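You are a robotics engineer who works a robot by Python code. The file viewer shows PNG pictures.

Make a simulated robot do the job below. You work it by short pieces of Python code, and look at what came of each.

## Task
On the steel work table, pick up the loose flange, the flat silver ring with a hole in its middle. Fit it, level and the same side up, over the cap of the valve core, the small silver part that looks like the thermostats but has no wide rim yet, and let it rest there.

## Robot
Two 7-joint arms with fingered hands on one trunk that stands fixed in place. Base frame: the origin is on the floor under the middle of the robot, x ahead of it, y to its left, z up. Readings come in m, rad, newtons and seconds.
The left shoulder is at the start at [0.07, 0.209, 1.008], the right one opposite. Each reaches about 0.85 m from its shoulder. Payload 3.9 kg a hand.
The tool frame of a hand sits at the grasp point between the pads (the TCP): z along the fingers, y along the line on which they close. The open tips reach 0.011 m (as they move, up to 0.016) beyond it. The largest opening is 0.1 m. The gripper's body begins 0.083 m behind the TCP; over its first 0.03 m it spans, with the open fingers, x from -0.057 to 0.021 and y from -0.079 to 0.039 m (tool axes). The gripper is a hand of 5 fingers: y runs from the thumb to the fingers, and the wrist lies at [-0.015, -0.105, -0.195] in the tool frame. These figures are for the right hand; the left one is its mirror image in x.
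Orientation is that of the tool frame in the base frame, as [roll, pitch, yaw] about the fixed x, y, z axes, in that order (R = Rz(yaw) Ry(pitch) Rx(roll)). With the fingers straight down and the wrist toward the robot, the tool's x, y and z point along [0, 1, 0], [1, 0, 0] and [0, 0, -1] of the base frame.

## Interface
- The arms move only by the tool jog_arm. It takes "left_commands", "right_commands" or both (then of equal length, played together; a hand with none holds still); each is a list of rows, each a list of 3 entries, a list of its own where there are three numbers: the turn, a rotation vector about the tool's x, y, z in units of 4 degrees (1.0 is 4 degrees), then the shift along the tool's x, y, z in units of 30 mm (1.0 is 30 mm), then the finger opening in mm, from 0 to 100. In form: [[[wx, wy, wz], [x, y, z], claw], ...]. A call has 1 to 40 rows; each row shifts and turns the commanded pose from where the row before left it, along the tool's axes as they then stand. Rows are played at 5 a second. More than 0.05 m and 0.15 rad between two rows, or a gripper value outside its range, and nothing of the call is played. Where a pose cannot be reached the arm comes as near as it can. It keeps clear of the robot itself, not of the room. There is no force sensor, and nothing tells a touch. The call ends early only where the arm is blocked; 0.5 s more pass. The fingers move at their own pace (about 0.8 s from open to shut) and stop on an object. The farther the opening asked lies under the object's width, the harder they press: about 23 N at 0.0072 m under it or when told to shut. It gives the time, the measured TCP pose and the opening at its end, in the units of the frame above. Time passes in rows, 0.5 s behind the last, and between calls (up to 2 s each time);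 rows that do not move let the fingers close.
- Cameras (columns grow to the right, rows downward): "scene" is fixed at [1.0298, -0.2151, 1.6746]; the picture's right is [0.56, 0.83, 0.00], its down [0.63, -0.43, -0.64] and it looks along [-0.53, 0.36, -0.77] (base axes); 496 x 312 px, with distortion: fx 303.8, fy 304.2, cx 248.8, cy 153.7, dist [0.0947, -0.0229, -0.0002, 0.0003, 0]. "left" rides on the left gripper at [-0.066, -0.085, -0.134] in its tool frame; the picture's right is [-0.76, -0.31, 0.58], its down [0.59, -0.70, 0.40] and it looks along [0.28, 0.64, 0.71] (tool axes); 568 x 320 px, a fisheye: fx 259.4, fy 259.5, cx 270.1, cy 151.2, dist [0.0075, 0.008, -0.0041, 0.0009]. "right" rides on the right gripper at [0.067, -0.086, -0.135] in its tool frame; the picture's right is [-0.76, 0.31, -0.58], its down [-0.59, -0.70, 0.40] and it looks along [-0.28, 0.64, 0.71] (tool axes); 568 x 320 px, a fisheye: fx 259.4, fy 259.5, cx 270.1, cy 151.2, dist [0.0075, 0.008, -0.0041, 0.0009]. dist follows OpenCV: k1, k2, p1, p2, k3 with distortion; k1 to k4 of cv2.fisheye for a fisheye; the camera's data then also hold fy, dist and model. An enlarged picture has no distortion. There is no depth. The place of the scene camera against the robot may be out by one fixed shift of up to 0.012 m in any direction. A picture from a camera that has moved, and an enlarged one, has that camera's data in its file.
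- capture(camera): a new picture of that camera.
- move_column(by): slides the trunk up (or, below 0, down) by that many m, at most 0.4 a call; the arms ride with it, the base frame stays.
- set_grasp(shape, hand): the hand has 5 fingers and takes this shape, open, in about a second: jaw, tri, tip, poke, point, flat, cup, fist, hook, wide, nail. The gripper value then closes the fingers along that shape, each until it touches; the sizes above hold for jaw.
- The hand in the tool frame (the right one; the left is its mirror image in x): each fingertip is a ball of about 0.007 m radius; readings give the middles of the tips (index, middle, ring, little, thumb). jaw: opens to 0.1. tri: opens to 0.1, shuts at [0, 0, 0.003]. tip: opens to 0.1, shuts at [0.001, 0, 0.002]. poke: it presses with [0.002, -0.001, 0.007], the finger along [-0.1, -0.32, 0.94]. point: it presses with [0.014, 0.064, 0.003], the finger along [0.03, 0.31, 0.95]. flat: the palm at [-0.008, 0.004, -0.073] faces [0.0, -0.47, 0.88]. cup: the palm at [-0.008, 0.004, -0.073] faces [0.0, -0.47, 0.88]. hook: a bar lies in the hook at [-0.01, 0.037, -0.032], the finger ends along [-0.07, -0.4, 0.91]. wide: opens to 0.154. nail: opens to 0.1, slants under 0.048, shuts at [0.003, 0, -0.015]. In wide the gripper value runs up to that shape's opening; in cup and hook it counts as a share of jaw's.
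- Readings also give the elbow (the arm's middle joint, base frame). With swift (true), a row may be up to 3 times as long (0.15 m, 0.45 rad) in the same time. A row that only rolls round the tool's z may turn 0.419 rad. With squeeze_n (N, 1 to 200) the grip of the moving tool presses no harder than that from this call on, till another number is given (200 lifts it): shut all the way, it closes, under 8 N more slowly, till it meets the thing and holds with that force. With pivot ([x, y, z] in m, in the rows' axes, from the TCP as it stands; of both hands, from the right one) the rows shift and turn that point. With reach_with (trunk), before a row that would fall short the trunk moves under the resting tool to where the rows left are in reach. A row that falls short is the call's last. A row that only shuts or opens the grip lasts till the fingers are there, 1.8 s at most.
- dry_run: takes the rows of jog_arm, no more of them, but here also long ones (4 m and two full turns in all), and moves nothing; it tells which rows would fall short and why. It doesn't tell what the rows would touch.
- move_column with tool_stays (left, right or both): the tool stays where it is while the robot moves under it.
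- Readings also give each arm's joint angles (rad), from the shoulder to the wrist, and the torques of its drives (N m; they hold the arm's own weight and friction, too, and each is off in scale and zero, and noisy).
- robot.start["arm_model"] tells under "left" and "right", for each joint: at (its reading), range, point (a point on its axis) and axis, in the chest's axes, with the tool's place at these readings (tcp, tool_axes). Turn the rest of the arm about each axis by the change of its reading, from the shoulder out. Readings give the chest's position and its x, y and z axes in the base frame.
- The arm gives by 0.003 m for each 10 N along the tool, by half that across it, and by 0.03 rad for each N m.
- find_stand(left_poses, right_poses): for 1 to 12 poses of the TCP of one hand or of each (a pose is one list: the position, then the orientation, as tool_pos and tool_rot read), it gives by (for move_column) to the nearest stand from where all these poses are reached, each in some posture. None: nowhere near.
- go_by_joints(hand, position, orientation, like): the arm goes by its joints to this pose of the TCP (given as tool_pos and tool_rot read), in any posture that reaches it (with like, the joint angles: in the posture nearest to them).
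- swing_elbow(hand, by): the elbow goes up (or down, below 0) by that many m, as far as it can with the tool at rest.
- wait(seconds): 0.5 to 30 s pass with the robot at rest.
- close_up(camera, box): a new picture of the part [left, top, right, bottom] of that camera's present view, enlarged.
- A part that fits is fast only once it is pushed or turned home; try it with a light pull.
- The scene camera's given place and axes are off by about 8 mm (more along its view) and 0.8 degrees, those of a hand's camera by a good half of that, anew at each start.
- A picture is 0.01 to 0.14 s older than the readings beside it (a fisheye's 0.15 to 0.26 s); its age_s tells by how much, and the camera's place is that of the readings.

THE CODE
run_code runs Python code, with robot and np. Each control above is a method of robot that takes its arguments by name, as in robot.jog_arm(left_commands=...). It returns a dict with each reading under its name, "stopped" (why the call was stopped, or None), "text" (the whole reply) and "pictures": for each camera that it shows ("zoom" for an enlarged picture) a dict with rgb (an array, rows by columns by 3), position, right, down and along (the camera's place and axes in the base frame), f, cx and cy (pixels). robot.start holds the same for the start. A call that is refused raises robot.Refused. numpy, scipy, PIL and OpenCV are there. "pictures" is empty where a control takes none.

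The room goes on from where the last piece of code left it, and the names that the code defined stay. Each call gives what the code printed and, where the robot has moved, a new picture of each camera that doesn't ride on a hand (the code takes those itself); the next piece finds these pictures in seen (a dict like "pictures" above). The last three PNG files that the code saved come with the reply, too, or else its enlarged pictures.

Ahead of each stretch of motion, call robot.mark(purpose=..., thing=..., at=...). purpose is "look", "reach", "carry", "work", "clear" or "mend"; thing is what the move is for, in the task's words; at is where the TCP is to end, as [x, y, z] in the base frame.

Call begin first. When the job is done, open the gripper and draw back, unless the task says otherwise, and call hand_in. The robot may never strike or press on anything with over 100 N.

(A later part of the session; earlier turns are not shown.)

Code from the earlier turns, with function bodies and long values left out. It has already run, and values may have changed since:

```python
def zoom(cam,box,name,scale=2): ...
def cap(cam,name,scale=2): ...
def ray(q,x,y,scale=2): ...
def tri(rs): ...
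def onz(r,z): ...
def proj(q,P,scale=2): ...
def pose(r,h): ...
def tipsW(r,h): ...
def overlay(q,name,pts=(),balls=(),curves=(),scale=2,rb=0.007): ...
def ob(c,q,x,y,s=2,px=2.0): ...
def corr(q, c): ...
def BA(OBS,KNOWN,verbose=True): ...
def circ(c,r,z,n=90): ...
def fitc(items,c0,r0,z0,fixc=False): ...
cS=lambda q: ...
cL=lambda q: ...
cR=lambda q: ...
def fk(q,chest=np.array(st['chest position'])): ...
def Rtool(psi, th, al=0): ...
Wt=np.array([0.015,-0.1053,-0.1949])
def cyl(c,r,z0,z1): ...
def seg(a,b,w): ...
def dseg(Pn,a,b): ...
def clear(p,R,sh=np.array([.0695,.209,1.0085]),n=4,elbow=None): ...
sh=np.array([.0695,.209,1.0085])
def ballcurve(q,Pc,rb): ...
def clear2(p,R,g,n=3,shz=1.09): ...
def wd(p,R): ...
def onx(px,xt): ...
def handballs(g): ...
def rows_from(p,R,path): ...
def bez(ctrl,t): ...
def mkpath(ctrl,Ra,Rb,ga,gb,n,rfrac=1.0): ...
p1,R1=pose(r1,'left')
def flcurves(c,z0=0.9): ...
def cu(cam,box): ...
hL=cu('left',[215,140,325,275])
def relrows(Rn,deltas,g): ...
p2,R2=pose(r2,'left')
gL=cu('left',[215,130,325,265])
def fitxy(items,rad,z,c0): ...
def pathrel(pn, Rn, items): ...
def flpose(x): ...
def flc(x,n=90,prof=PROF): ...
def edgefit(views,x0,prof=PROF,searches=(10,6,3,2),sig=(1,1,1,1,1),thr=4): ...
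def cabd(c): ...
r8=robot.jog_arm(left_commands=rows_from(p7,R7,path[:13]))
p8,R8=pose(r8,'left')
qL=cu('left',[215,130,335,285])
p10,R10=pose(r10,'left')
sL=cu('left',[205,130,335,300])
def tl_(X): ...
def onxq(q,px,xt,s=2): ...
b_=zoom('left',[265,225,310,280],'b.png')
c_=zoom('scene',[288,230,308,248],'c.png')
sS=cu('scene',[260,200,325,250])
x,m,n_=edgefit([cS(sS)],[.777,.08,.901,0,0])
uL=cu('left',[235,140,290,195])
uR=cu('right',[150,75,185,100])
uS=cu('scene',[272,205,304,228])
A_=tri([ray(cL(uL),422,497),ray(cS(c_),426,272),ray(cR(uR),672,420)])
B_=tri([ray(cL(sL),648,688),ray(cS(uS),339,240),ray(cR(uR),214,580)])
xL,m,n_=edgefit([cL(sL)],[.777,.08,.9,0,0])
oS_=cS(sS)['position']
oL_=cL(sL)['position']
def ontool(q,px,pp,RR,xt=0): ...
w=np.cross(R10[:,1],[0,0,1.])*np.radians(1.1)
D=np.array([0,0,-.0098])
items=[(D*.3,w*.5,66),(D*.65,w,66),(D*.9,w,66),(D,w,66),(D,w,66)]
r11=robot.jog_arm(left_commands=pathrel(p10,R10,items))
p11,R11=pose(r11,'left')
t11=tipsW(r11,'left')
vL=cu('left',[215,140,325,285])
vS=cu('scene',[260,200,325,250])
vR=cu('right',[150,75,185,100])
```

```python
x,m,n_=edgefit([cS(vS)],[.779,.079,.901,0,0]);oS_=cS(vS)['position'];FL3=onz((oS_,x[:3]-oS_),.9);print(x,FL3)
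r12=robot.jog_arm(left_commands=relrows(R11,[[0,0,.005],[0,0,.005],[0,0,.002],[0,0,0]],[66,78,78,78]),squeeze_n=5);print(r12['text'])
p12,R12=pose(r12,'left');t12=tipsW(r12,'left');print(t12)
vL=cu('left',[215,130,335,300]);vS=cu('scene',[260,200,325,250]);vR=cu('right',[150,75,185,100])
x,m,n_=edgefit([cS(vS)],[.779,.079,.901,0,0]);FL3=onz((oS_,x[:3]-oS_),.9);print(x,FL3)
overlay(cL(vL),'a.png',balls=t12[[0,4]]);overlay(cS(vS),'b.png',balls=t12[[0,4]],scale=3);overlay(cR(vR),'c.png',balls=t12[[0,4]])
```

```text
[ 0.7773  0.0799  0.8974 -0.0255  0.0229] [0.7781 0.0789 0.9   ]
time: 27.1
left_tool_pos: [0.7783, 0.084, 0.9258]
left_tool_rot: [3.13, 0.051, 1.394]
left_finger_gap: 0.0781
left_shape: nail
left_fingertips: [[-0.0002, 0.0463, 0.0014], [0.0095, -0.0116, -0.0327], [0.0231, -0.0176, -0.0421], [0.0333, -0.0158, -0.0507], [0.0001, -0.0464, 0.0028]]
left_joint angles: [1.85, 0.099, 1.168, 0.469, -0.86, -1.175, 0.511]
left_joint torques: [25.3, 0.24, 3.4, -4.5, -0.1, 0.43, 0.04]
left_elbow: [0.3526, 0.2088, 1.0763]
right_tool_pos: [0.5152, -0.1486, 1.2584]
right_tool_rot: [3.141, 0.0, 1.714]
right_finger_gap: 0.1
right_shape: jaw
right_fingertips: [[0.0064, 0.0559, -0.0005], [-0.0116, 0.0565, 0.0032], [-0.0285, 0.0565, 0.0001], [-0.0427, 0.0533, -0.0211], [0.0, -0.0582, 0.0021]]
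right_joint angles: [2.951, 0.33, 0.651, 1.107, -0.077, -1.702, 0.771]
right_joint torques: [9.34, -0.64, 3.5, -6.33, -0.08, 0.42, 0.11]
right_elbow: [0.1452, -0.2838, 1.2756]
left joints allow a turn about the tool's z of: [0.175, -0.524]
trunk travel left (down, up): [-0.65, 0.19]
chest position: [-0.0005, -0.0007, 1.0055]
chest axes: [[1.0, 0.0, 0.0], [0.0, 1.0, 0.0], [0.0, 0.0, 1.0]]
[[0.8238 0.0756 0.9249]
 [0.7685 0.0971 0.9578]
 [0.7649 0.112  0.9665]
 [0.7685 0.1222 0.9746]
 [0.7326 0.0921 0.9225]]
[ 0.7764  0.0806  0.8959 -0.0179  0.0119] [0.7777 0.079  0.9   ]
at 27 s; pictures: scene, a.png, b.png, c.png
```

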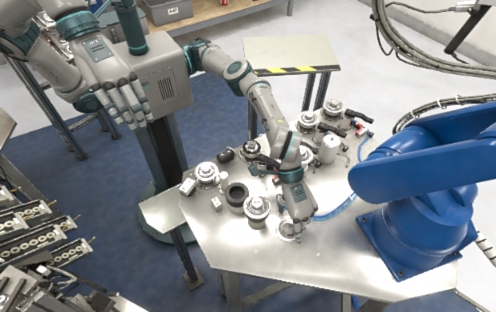

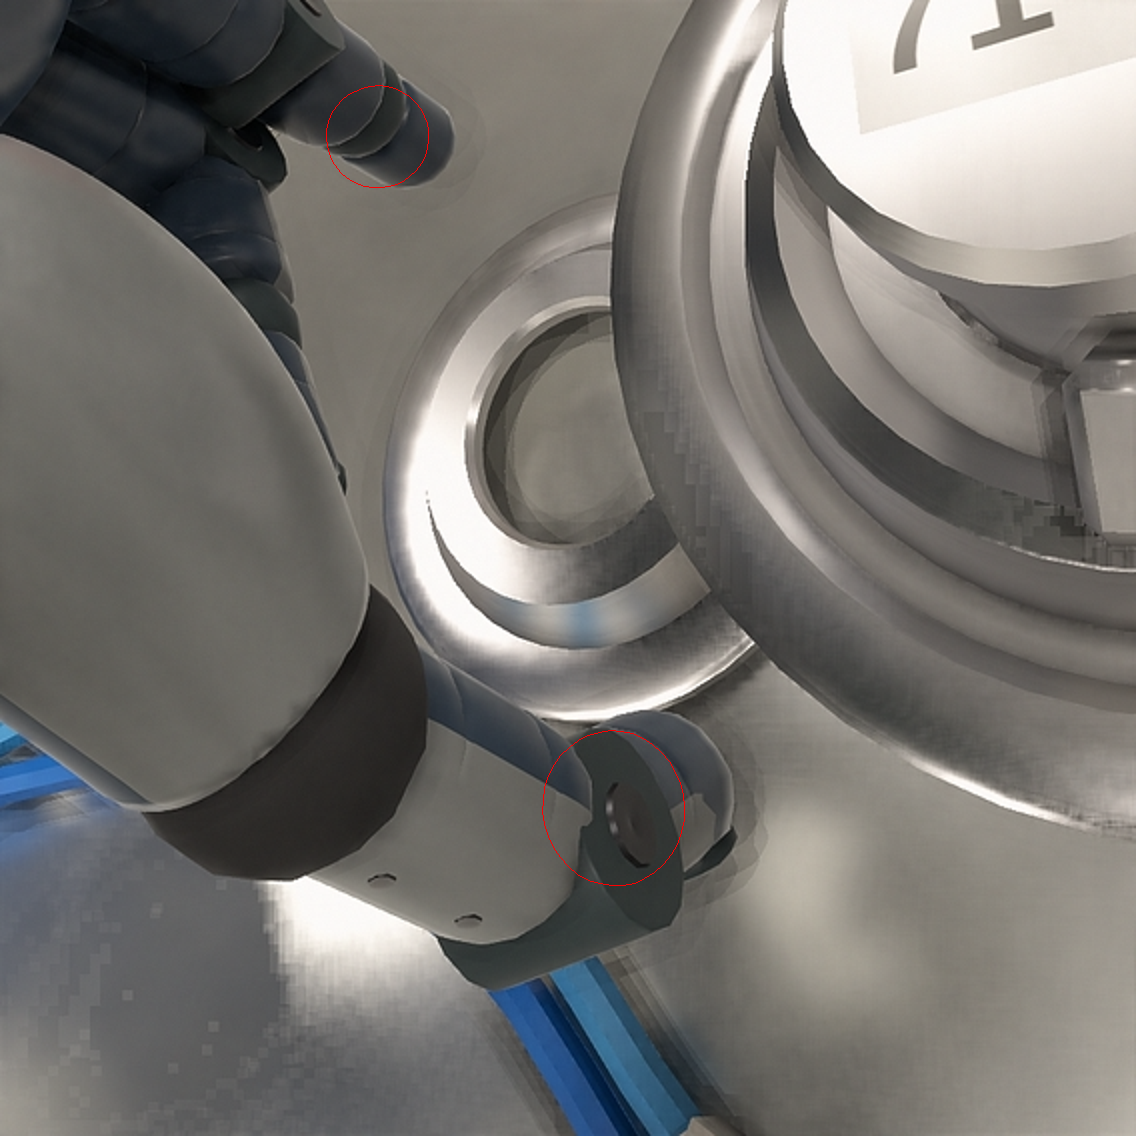

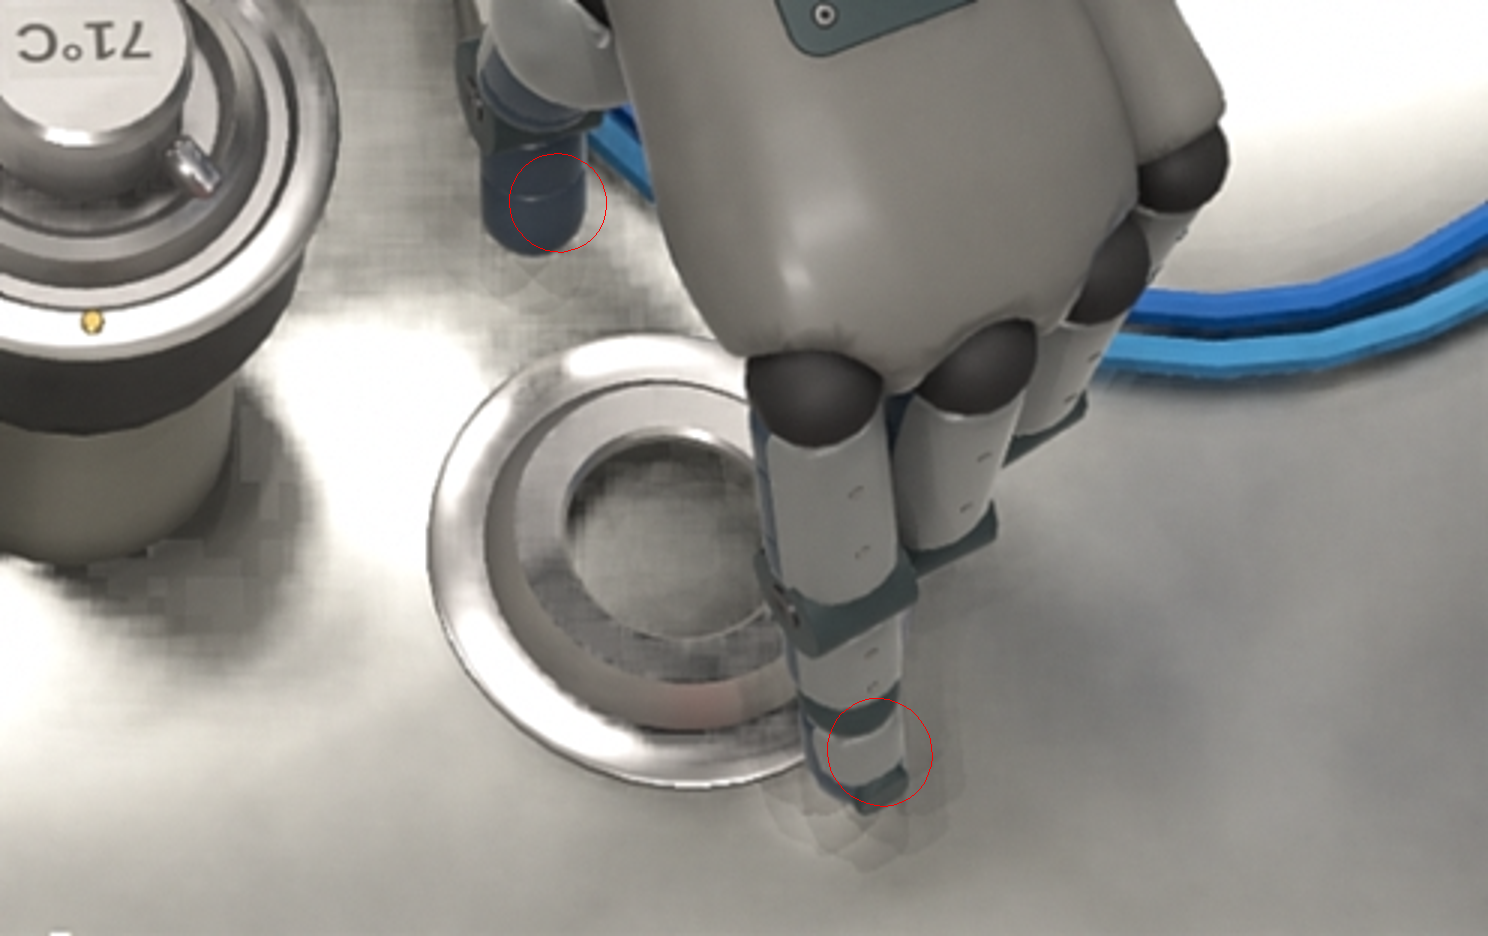

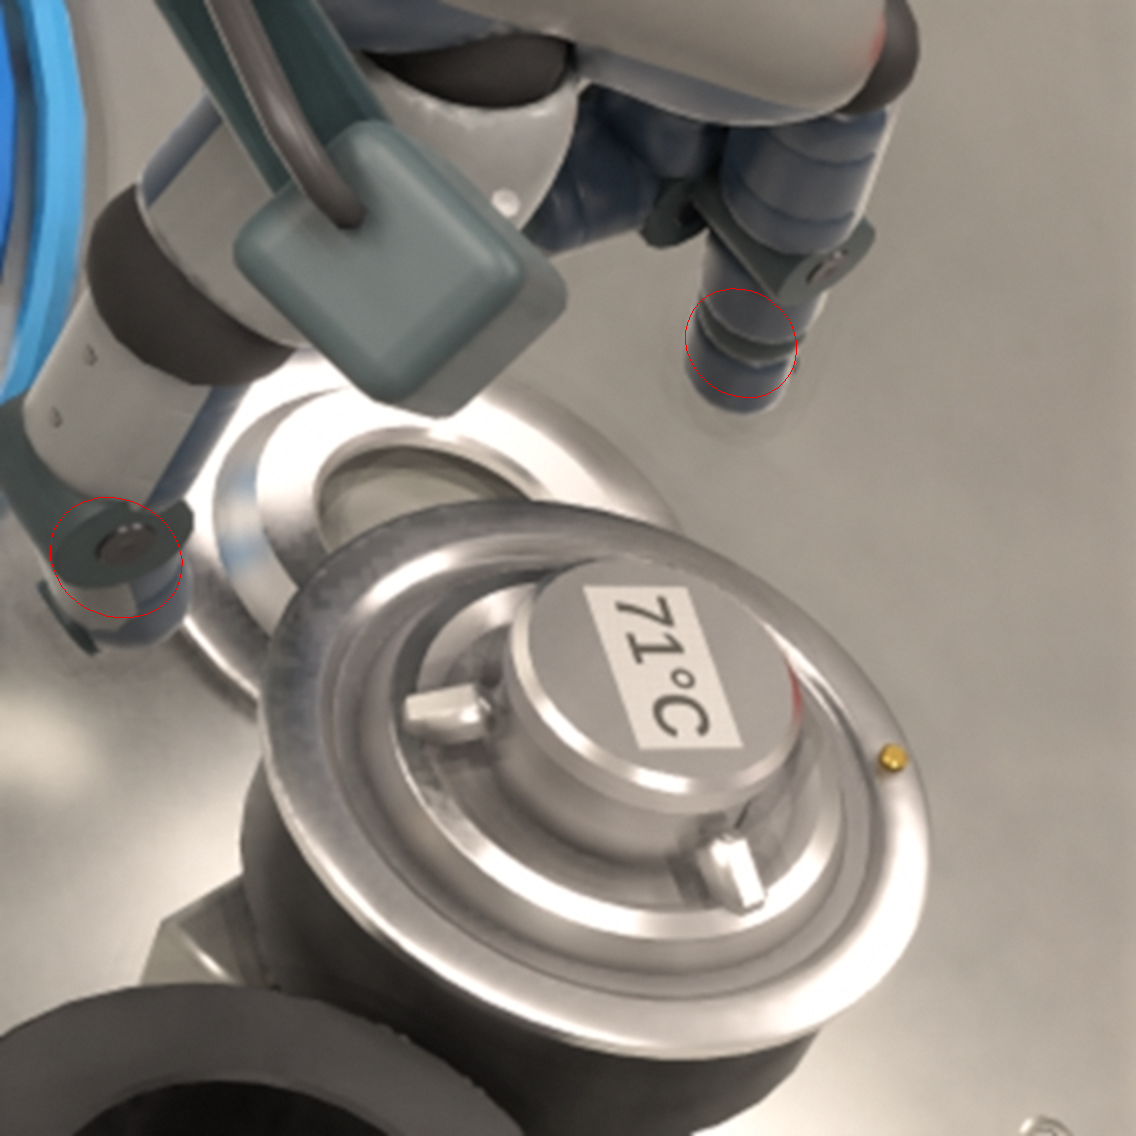

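```python
A_=tri([ray(cL(vL),405,137),ray(cS(vS),855,757,3),ray(cR(vR),740,360)]);B_=tri([ray(cL(vL),657,790),ray(cS(vS),534,205,3),ray(cR(vR),128,585)])
print(A_,R12.T@(A_[0]-p12));print(B_,R12.T@(B_[0]-p12))
xL,m,n_=edgefit([cL(vL)],[.778,.079,.9,0,0]);print(xL[:3],np.degrees(xL[3:]),m,n_)
oL_=cL(vL)['position']
Ft=tri([(oS_,(x[:3]-oS_)/np.linalg.norm(x[:3]-oS_)),(oL_,(xL[:3]-oL_)/np.linalg.norm(xL[:3]-oL_))]);print(Ft)
mid=(A_[0]+B_[0])/2;print(mid,Ft[0]-mid,R12.T@(Ft[0]-mid))
```

```text
(array([0.8221, 0.0733, 0.9236]), [0.0006, 0.0004, 0.001]) [-0.0027  0.045   0.0029]
(array([0.7311, 0.0883, 0.9224]), [0.001, 0.0006, 0.0004]) [-0.0039 -0.0473  0.003 ]
[0.7809 0.0792 0.8985] [-0.1937 -0.8742] 0.37500365672274605 [288]
(array([0.7785, 0.0782, 0.9023]), [0.0, 0.0])
[0.7766 0.0808 0.923 ] [ 0.0019 -0.0027 -0.0207] [-0.0012  0.0021  0.0208]
at 27 s; pictures: none, as the robot has not moved
```

```python
D=np.array([.0019,-.0027,-.0158]);z3_=np.zeros(3)
items=[(D*[.6,.6,.25],z3_,74),(D*[1,1,.55],z3_,74),(D*[1,1,.82],z3_,74),(D,z3_,74),(D,z3_,74)]
r13=robot.jog_arm(left_commands=pathrel(p12,R12,items),squeeze_n=5);print(r13['text'])
p13,R13=pose(r13,'left');t13=tipsW(r13,'left');print(t13,p13-p12)
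vL=cu('left',[215,130,335,300]);vS=cu('scene',[260,200,325,250]);vR=cu('right',[150,75,185,100])
overlay(cL(vL),'a.png');overlay(cS(vS),'b.png',scale=3);overlay(cR(vR),'c.png')
```

```text
time: 28.3
left_tool_pos: [0.7781, 0.0799, 0.9117]
left_tool_rot: [3.13, 0.051, 1.396]
left_finger_gap: 0.0727
left_shape: nail
left_fingertips: [[0.0001, 0.0441, 0.0032], [0.009, -0.0118, -0.0316], [0.0238, -0.0172, -0.0407], [0.0336, -0.0158, -0.0491], [-0.0002, -0.0437, 0.0026]]
left_joint angles: [1.831, 0.089, 1.155, 0.461, -0.864, -1.15, 0.506]
left_joint torques: [19.91, -0.09, 2.2, -3.67, -0.07, 0.02, -0.05]
left_elbow: [0.3535, 0.2071, 1.0713]
right_tool_pos: [0.5144, -0.1479, 1.2578]
right_tool_rot: [3.141, 0.0, 1.714]
right_finger_gap: 0.1
right_shape: jaw
right_fingertips: [[0.0064, 0.0559, -0.0005], [-0.0116, 0.0565, 0.0032], [-0.0285, 0.0565, 0.0001], [-0.0427, 0.0533, -0.0211], [0.0, -0.0582, 0.0021]]
right_joint angles: [2.951, 0.33, 0.651, 1.107, -0.079, -1.7, 0.77]
right_joint torques: [9.49, -1.01, 3.4, -6.19, -0.09, 0.43, 0.14]
right_elbow: [0.1452, -0.2838, 1.2756]
left joints allow a turn about the tool's z of: [0.175, -0.524]
trunk travel left (down, up): [-0.65, 0.19]
chest position: [-0.001, -0.0009, 1.0056]
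chest axes: [[1.0, 0.0, 0.0006], [0.0, 1.0, 0.0002], [-0.0006, -0.0002, 1.0]]
[[0.8216 0.0722 0.909 ]
 [0.768  0.0924 0.9427]
 [0.7652 0.1084 0.9509]
 [0.7683 0.1182 0.9588]
 [0.735  0.0871 0.9086]] [-0.0002 -0.0041 -0.0141]
at 28 s; pictures: scene, a.png, b.png, c.png
```

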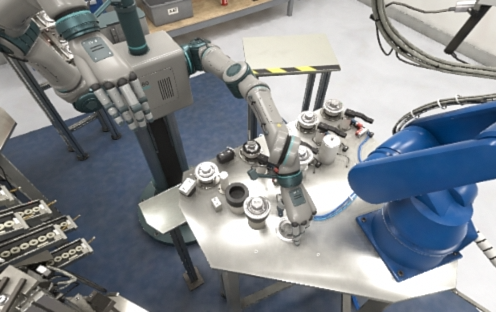

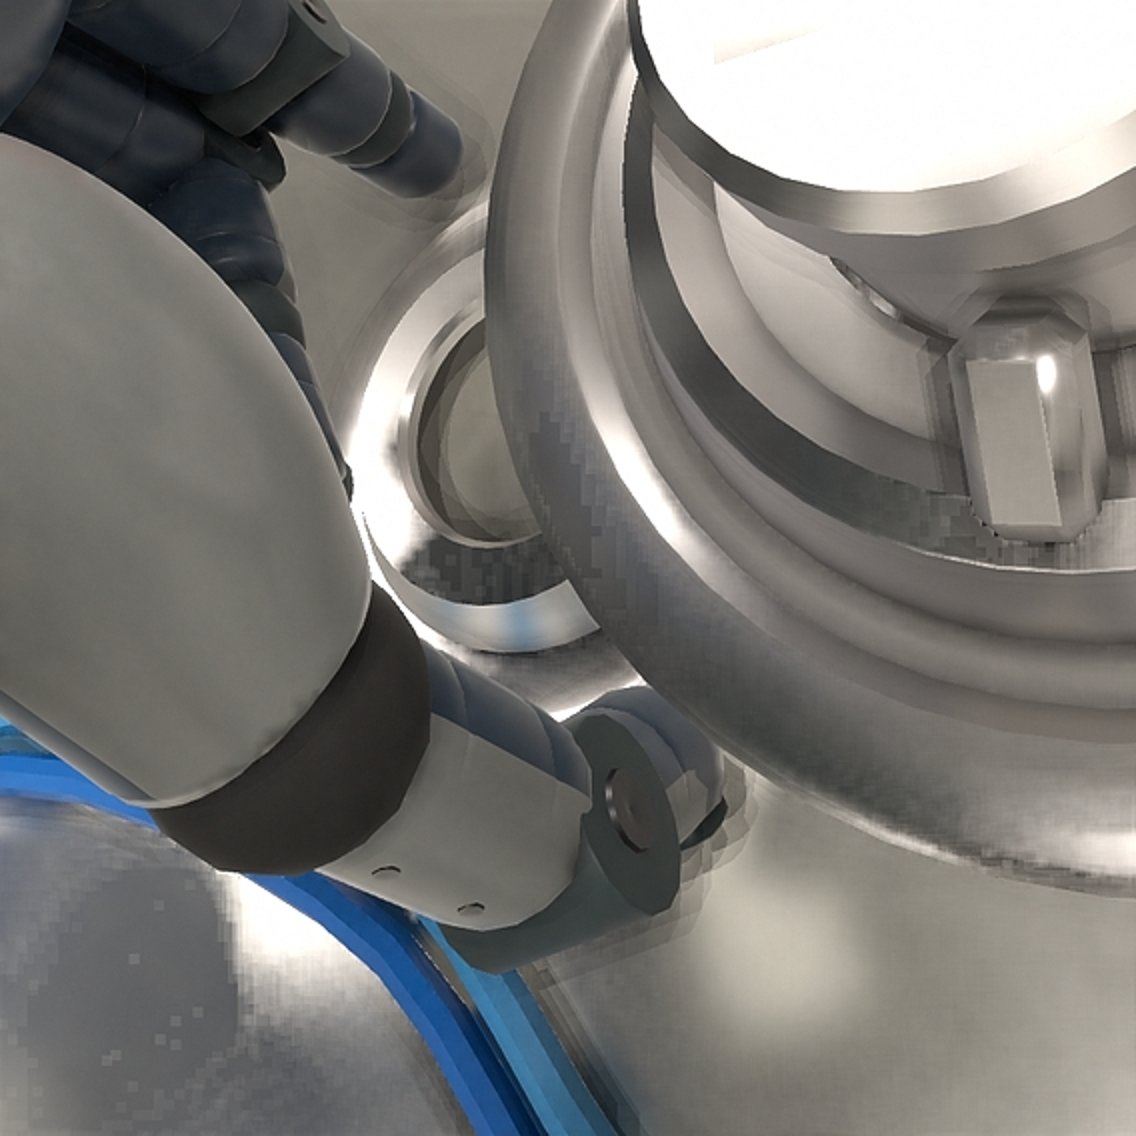

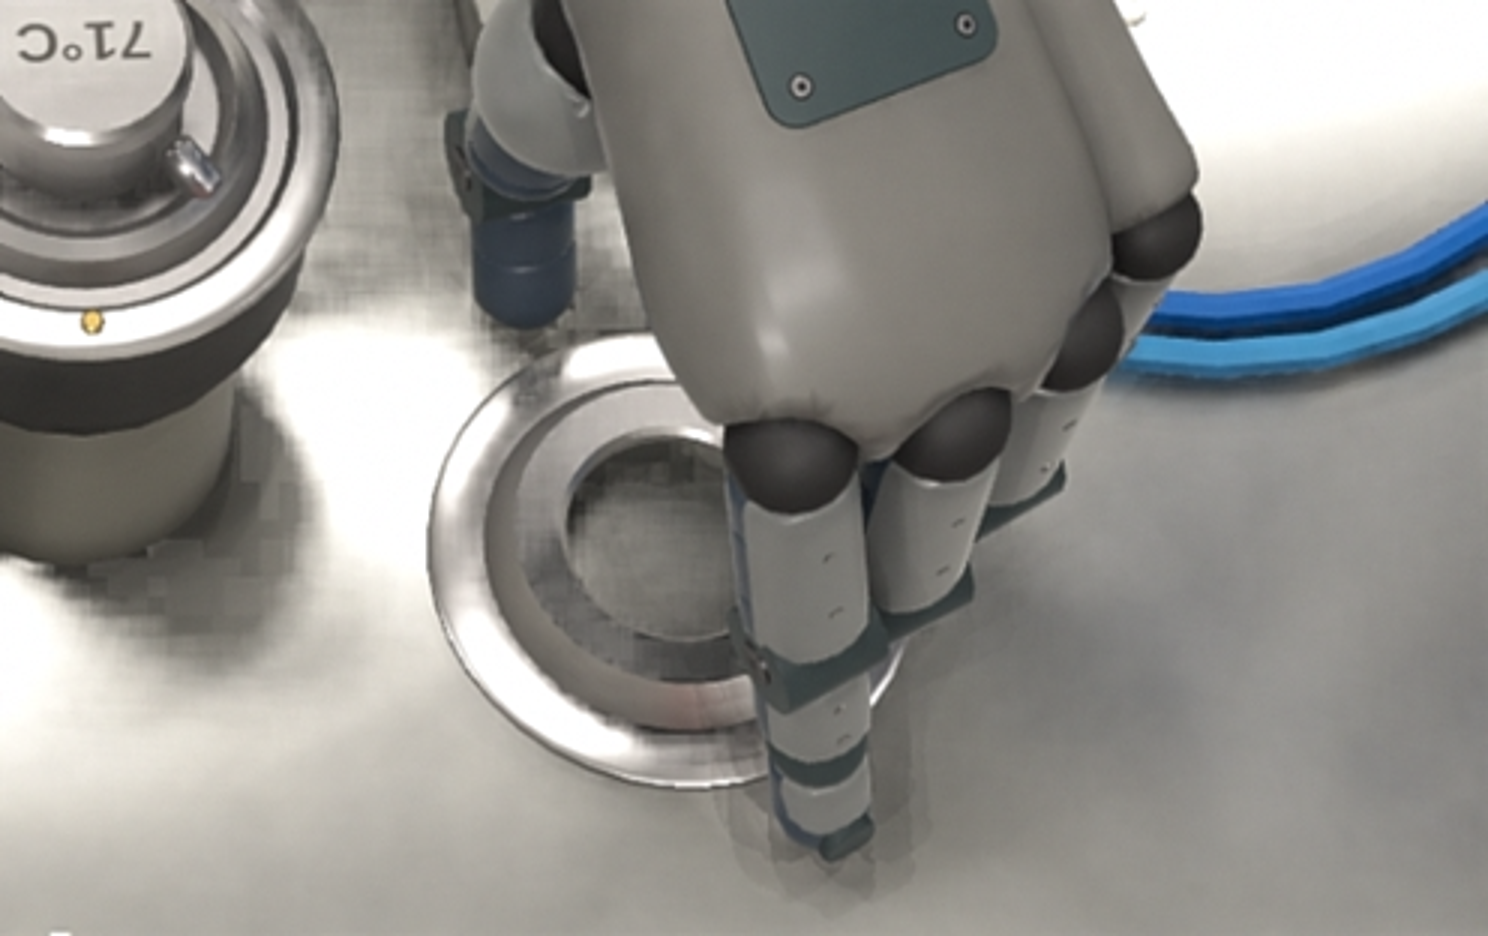

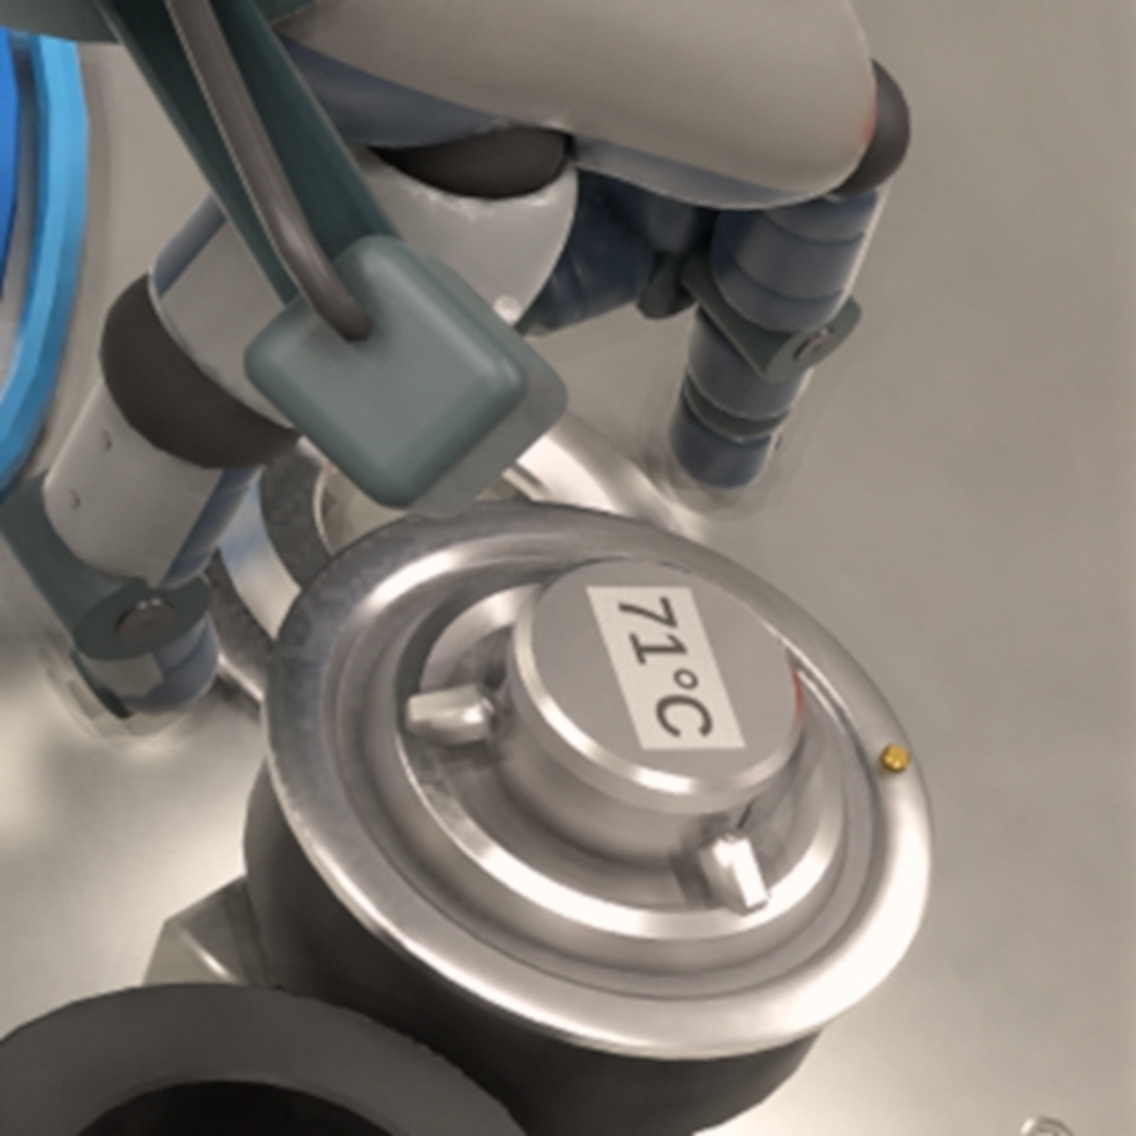

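```python
r14=robot.jog_arm(left_commands=[[[0,0,0],[0,0,0],0]]*7,squeeze_n=5);print(r14['text'])
p14,R14=pose(r14,'left');t14=tipsW(r14,'left');print(t14,p14-p13)
wL=cu('left',[215,130,335,300]);wS=cu('scene',[260,200,325,250]);wR=cu('right',[150,75,185,100])
overlay(cL(wL),'a.png');overlay(cS(wS),'b.png',scale=3);overlay(cR(wR),'c.png')
```

```text
time: 32.8
left_tool_pos: [0.7801, 0.0816, 0.9096]
left_tool_rot: [3.13, 0.051, 1.394]
left_finger_gap: 0.0
left_shape: nail
left_fingertips: [[-0.0046, 0.0041, -0.0178], [0.0092, -0.0167, -0.0439], [0.0219, -0.0186, -0.0523], [0.0322, -0.0174, -0.06], [-0.0034, -0.0076, -0.0162]]
left_joint angles: [1.831, 0.098, 1.15, 0.478, -0.869, -1.138, 0.51]
left_joint torques: [25.5, 0.52, 3.5, -4.52, -0.07, 0.43, 0.04]
left_elbow: [0.3531, 0.211, 1.0691]
right_tool_pos: [0.5154, -0.1481, 1.257]
right_tool_rot: [3.141, 0.0, 1.714]
right_finger_gap: 0.1
right_shape: jaw
right_fingertips: [[0.0064, 0.0559, -0.0005], [-0.0116, 0.0565, 0.0032], [-0.0285, 0.0565, 0.0001], [-0.0427, 0.0533, -0.0211], [0.0, -0.0582, 0.0021]]
right_joint angles: [2.951, 0.33, 0.651, 1.107, -0.077, -1.702, 0.771]
right_joint torques: [9.44, -1.06, 3.51, -6.46, -0.12, 0.39, 0.14]
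right_elbow: [0.1452, -0.2838, 1.2756]
left joints allow a turn about the tool's z of: [0.175, -0.524]
trunk travel left (down, up): [-0.65, 0.19]
chest position: [-0.0005, -0.0007, 1.0055]
chest axes: [[1.0, 0.0, 0.0], [0.0, 1.0, 0.0], [0.0, 0.0, 1.0]]
[[0.7833 0.0773 0.9277]
 [0.7652 0.0959 0.9528]
 [0.7655 0.1091 0.9605]
 [0.7685 0.1194 0.9677]
 [0.772  0.0804 0.9259]] [ 0.002   0.0017 -0.0021]
at 33 s; pictures: scene, a.png, b.png, c.png
```

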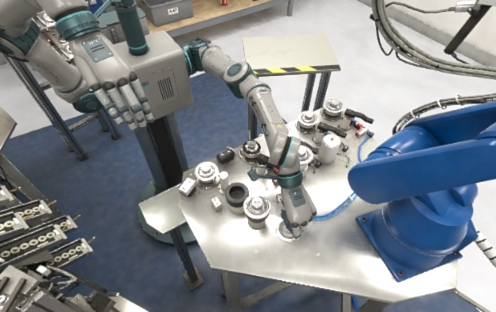

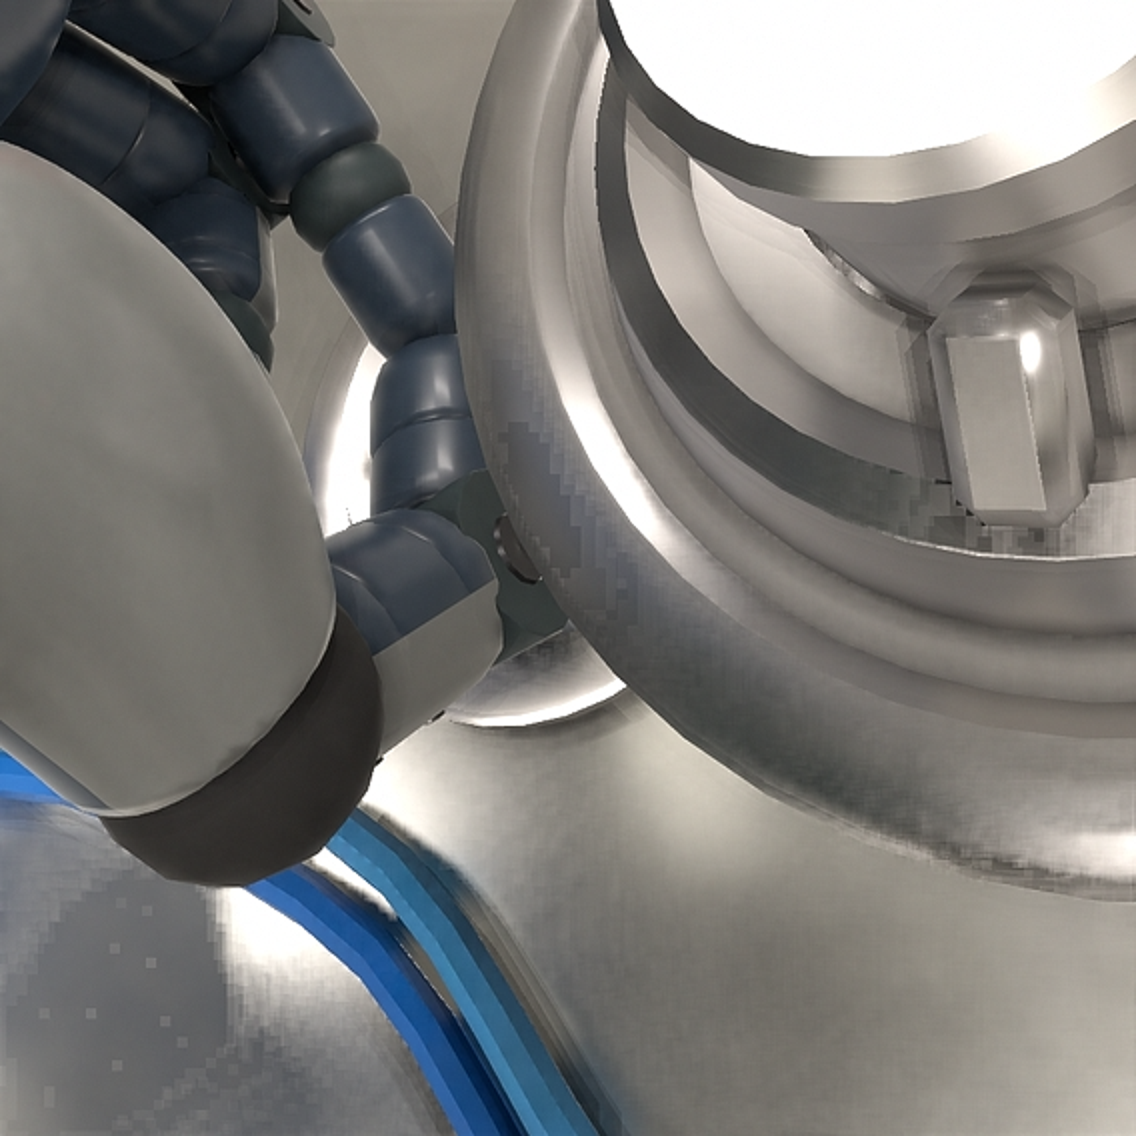

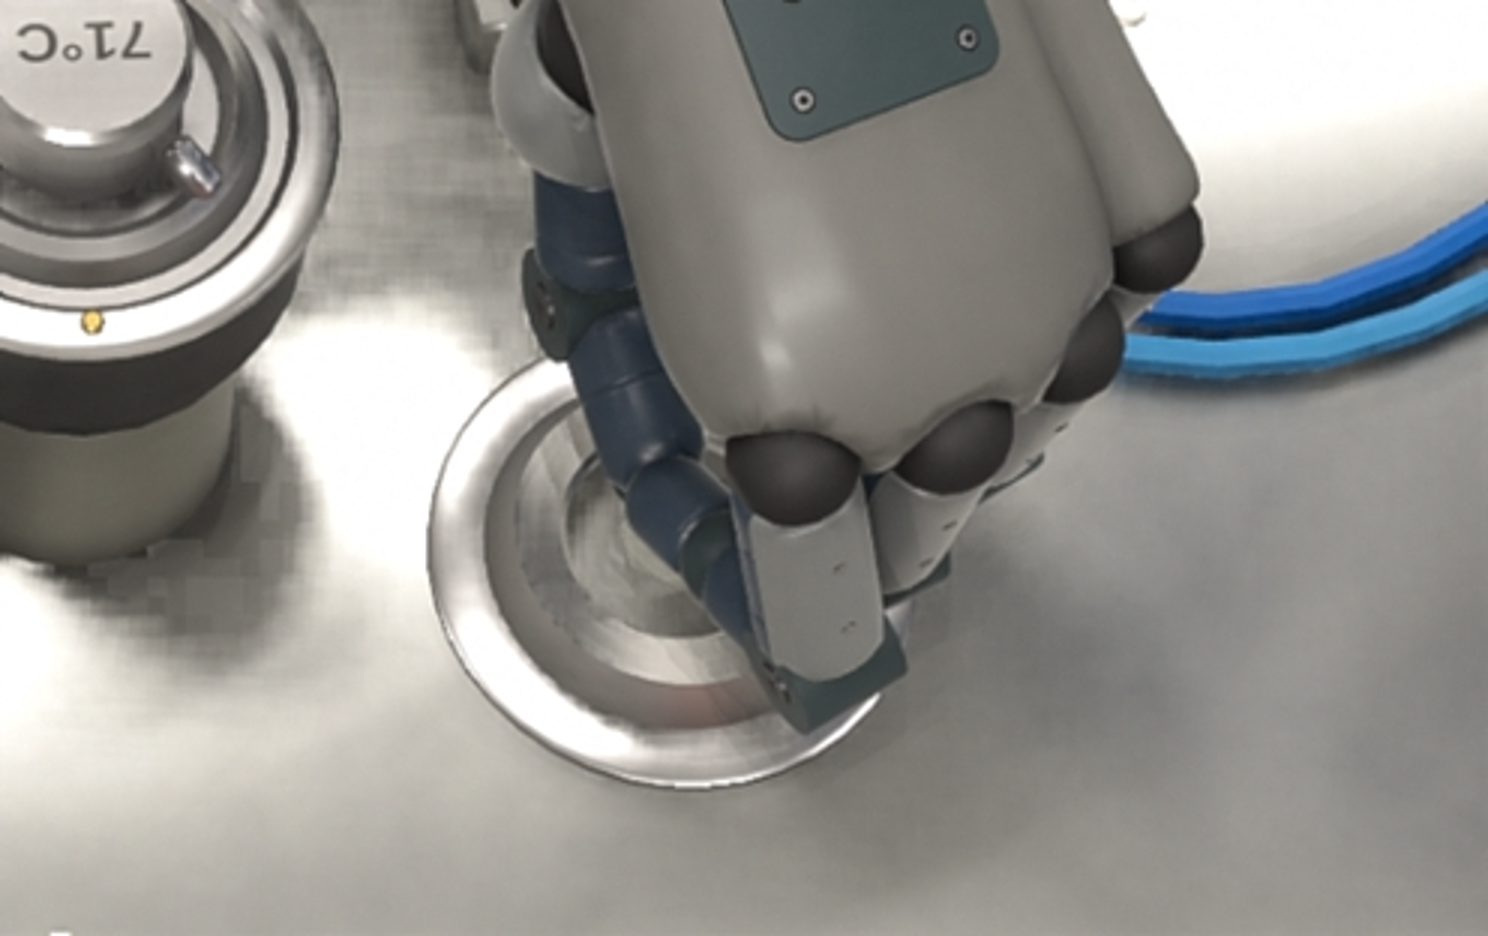

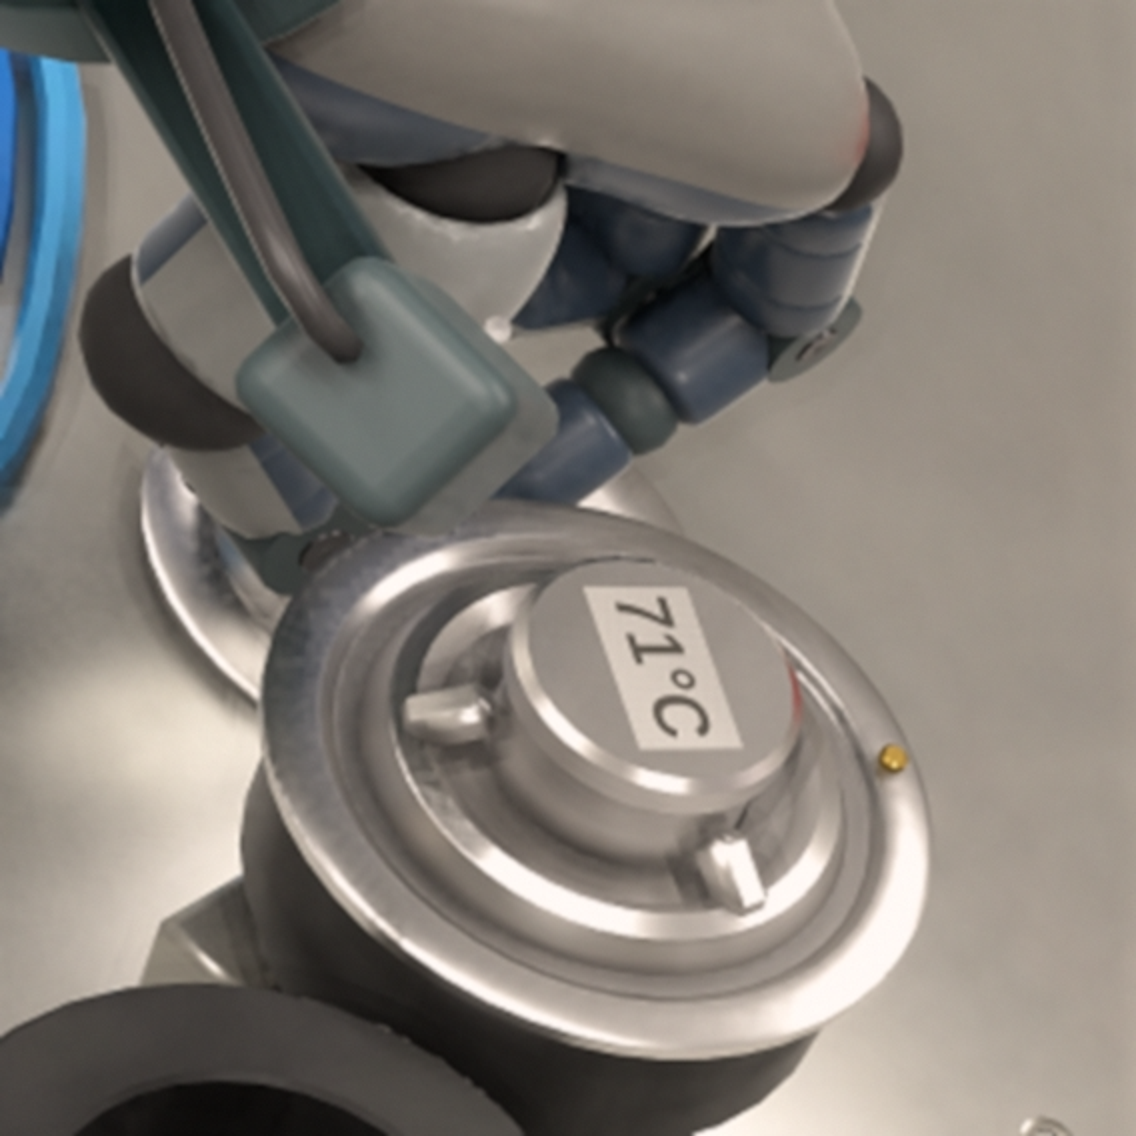

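```python
for nm,px in [('itip',(412,312)),('iDIP',(350,192)),('iPIP',(262,35)),('ttip',(425,385))]:
    print(nm,ontool(wL,px,p14,R14,-.003))
for nm,a,b,c in [('iDIP',(350,192),(712,548),(625,402))]:
    X,e=tri([ray(cL(wL),*a),ray(cS(wS),*b,3),ray(cR(wR),*c)]);print(nm,R14.T@(X-p14),e)
X,e=tri([ray(cS(wS),785,690,3),ray(cR(wR),818,345)]);print('iPIP face',R14.T@(X-p14),e)
X,e=tri([ray(cS(wS),548,310,3),ray(cL(wL),520,548)]);print('tIP face',R14.T@(X-p14),e)
X,e=tri([ray(cS(wS),655,462,3),ray(cL(wL),420,345)]);print('tips meet',R14.T@(X-p14),e)
for psi in (-10,-20,-30):
    RR=Rtool(psi,0);y_=RR[:,1];pp=np.array([.7785,.0782,.9085])-.023*y_-RR@np.array([-.003,0,-.016])
    print(psi,pp,round(np.linalg.norm(pp+RR@Wt-sh),3),[c for c in clear2(pp,RR,.05,7,1.0085) if c[1]!='ttip'])
```

```text
itip [-0.003   0.0084 -0.0104]
iDIP [-0.003   0.0249 -0.0154]
iPIP [-0.003   0.0475 -0.0242]
ttip [-0.003  -0.0028 -0.0127]
iDIP [-0.0093  0.0134 -0.0268] [0.0006, 0.0006, 0.0011]
iPIP face [-0.0132  0.038  -0.0332] [0.0002, 0.0002]
tIP face [-0.0114 -0.0301 -0.0206] [0.0003, 0.0003]
tips meet [-0.0082 -0.0036 -0.02  ] [0.0, 0.0]
-10 [0.7564 0.0851 0.8925] 0.598 [(0.002, 'thumb', 'cable'), (0.008, 'curl', 'cable'), (0.013, 'thenar', '71'), (0.02, 'palmI', '71'), (0.023, 'thenar', 'conn'), (0.026, 'cam', '71')]
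-20 [0.7579 0.0889 0.8925] 0.604 [(-0.008, 'thumb', 'cable'), (0.007, 'curl', 'cable'), (0.021, 'thenar', 'cable'), (0.022, 'thenar', '71'), (0.027, 'palmI', '71'), (0.034, 'cam', '71')]
-30 [0.7601 0.0923 0.8925] 0.614 [(-0.009, 'thumb', 'cable'), (0.005, 'curl', 'cable'), (0.021, 'thenar', 'cable'), (0.032, 'thenar', '71'), (0.032, 'palmI', '71'), (0.04, 'fore', '87')]
at 33 s; pictures: none, as the robot has not moved
```

```python
FT=np.array([.7785,.0782]);Rw=Rtool(-7,-5,0.3)
pw=np.r_[FT,.9235]-.024*Rw[:,1]-Rw@np.array([-.007,-.001,-.017]);print(pw)
path=mkpath([p14,pw],R14,Rw,26,26,4)
robot.mark(purpose='mend',thing='loose flange',at=[float(pw[0]),float(pw[1]),.892])
r15=robot.jog_arm(left_commands=rows_from(p14,R14,path)+[[[0,0,0],[0,0,0],26]]);print(r15['text'])
p15,R15=pose(r15,'left');t15=tipsW(r15,'left');print(t15,p15-pw)
wL=cu('left',[205,120,335,290]);wS=cu('scene',[260,195,325,245]);wR=cu('right',[150,75,185,100])
overlay(cL(wL),'a.png',balls=t15[[0,4]],curves=flcurves(FT));overlay(cS(wS),'b.png',balls=t15[[0,4]],scale=3);overlay(cR(wR),'c.png',balls=t15[[0,4]])
```

```text
[0.7564 0.0864 0.9058]
time: 34.1
left_tool_pos: [0.7557, 0.0846, 0.9047]
left_tool_rot: [3.135, 0.086, 1.451]
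left_finger_gap: 0.0262
left_shape: nail
left_fingertips: [[-0.0019, 0.0212, -0.0139], [0.0082, -0.0116, -0.0326], [0.0237, -0.017, -0.0405], [0.0329, -0.0165, -0.0484], [-0.002, -0.0206, -0.0149]]
left_joint angles: [1.92, 0.267, 1.108, 0.824, -0.974, -1.07, 0.731]
left_joint torques: [24.01, -0.13, 5.45, -5.31, -0.14, 0.34, -0.01]
left_elbow: [0.3415, 0.2601, 1.0914]
right_tool_pos: [0.5155, -0.1483, 1.257]
right_tool_rot: [3.141, 0.0, 1.714]
right_finger_gap: 0.1
right_shape: jaw
right_fingertips: [[0.0064, 0.0559, -0.0005], [-0.0116, 0.0565, 0.0032], [-0.0285, 0.0565, 0.0001], [-0.0427, 0.0533, -0.0211], [0.0, -0.0582, 0.0021]]
right_joint angles: [2.95, 0.33, 0.651, 1.103, -0.077, -1.703, 0.771]
right_joint torques: [9.56, -1.39, 3.46, -6.45, -0.1, 0.37, 0.1]
right_elbow: [0.1456, -0.2859, 1.276]
left joints allow a turn about the tool's z of: [0.524, -0.698]
trunk travel left (down, up): [-0.65, 0.19]
chest position: [0.0004, 0.0002, 1.007]
chest axes: [[1.0, 0.0, -0.0001], [0.0, 1.0, 0.0002], [0.0001, -0.0002, 1.0]]
[[0.7766 0.0814 0.9189]
 [0.7453 0.0969 0.9364]
 [0.7418 0.1136 0.9429]
 [0.7434 0.1233 0.95  ]
 [0.7351 0.0864 0.9196]] [-0.0007 -0.0018 -0.0011]
at 34 s; pictures: scene, a.png, b.png, c.png
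```

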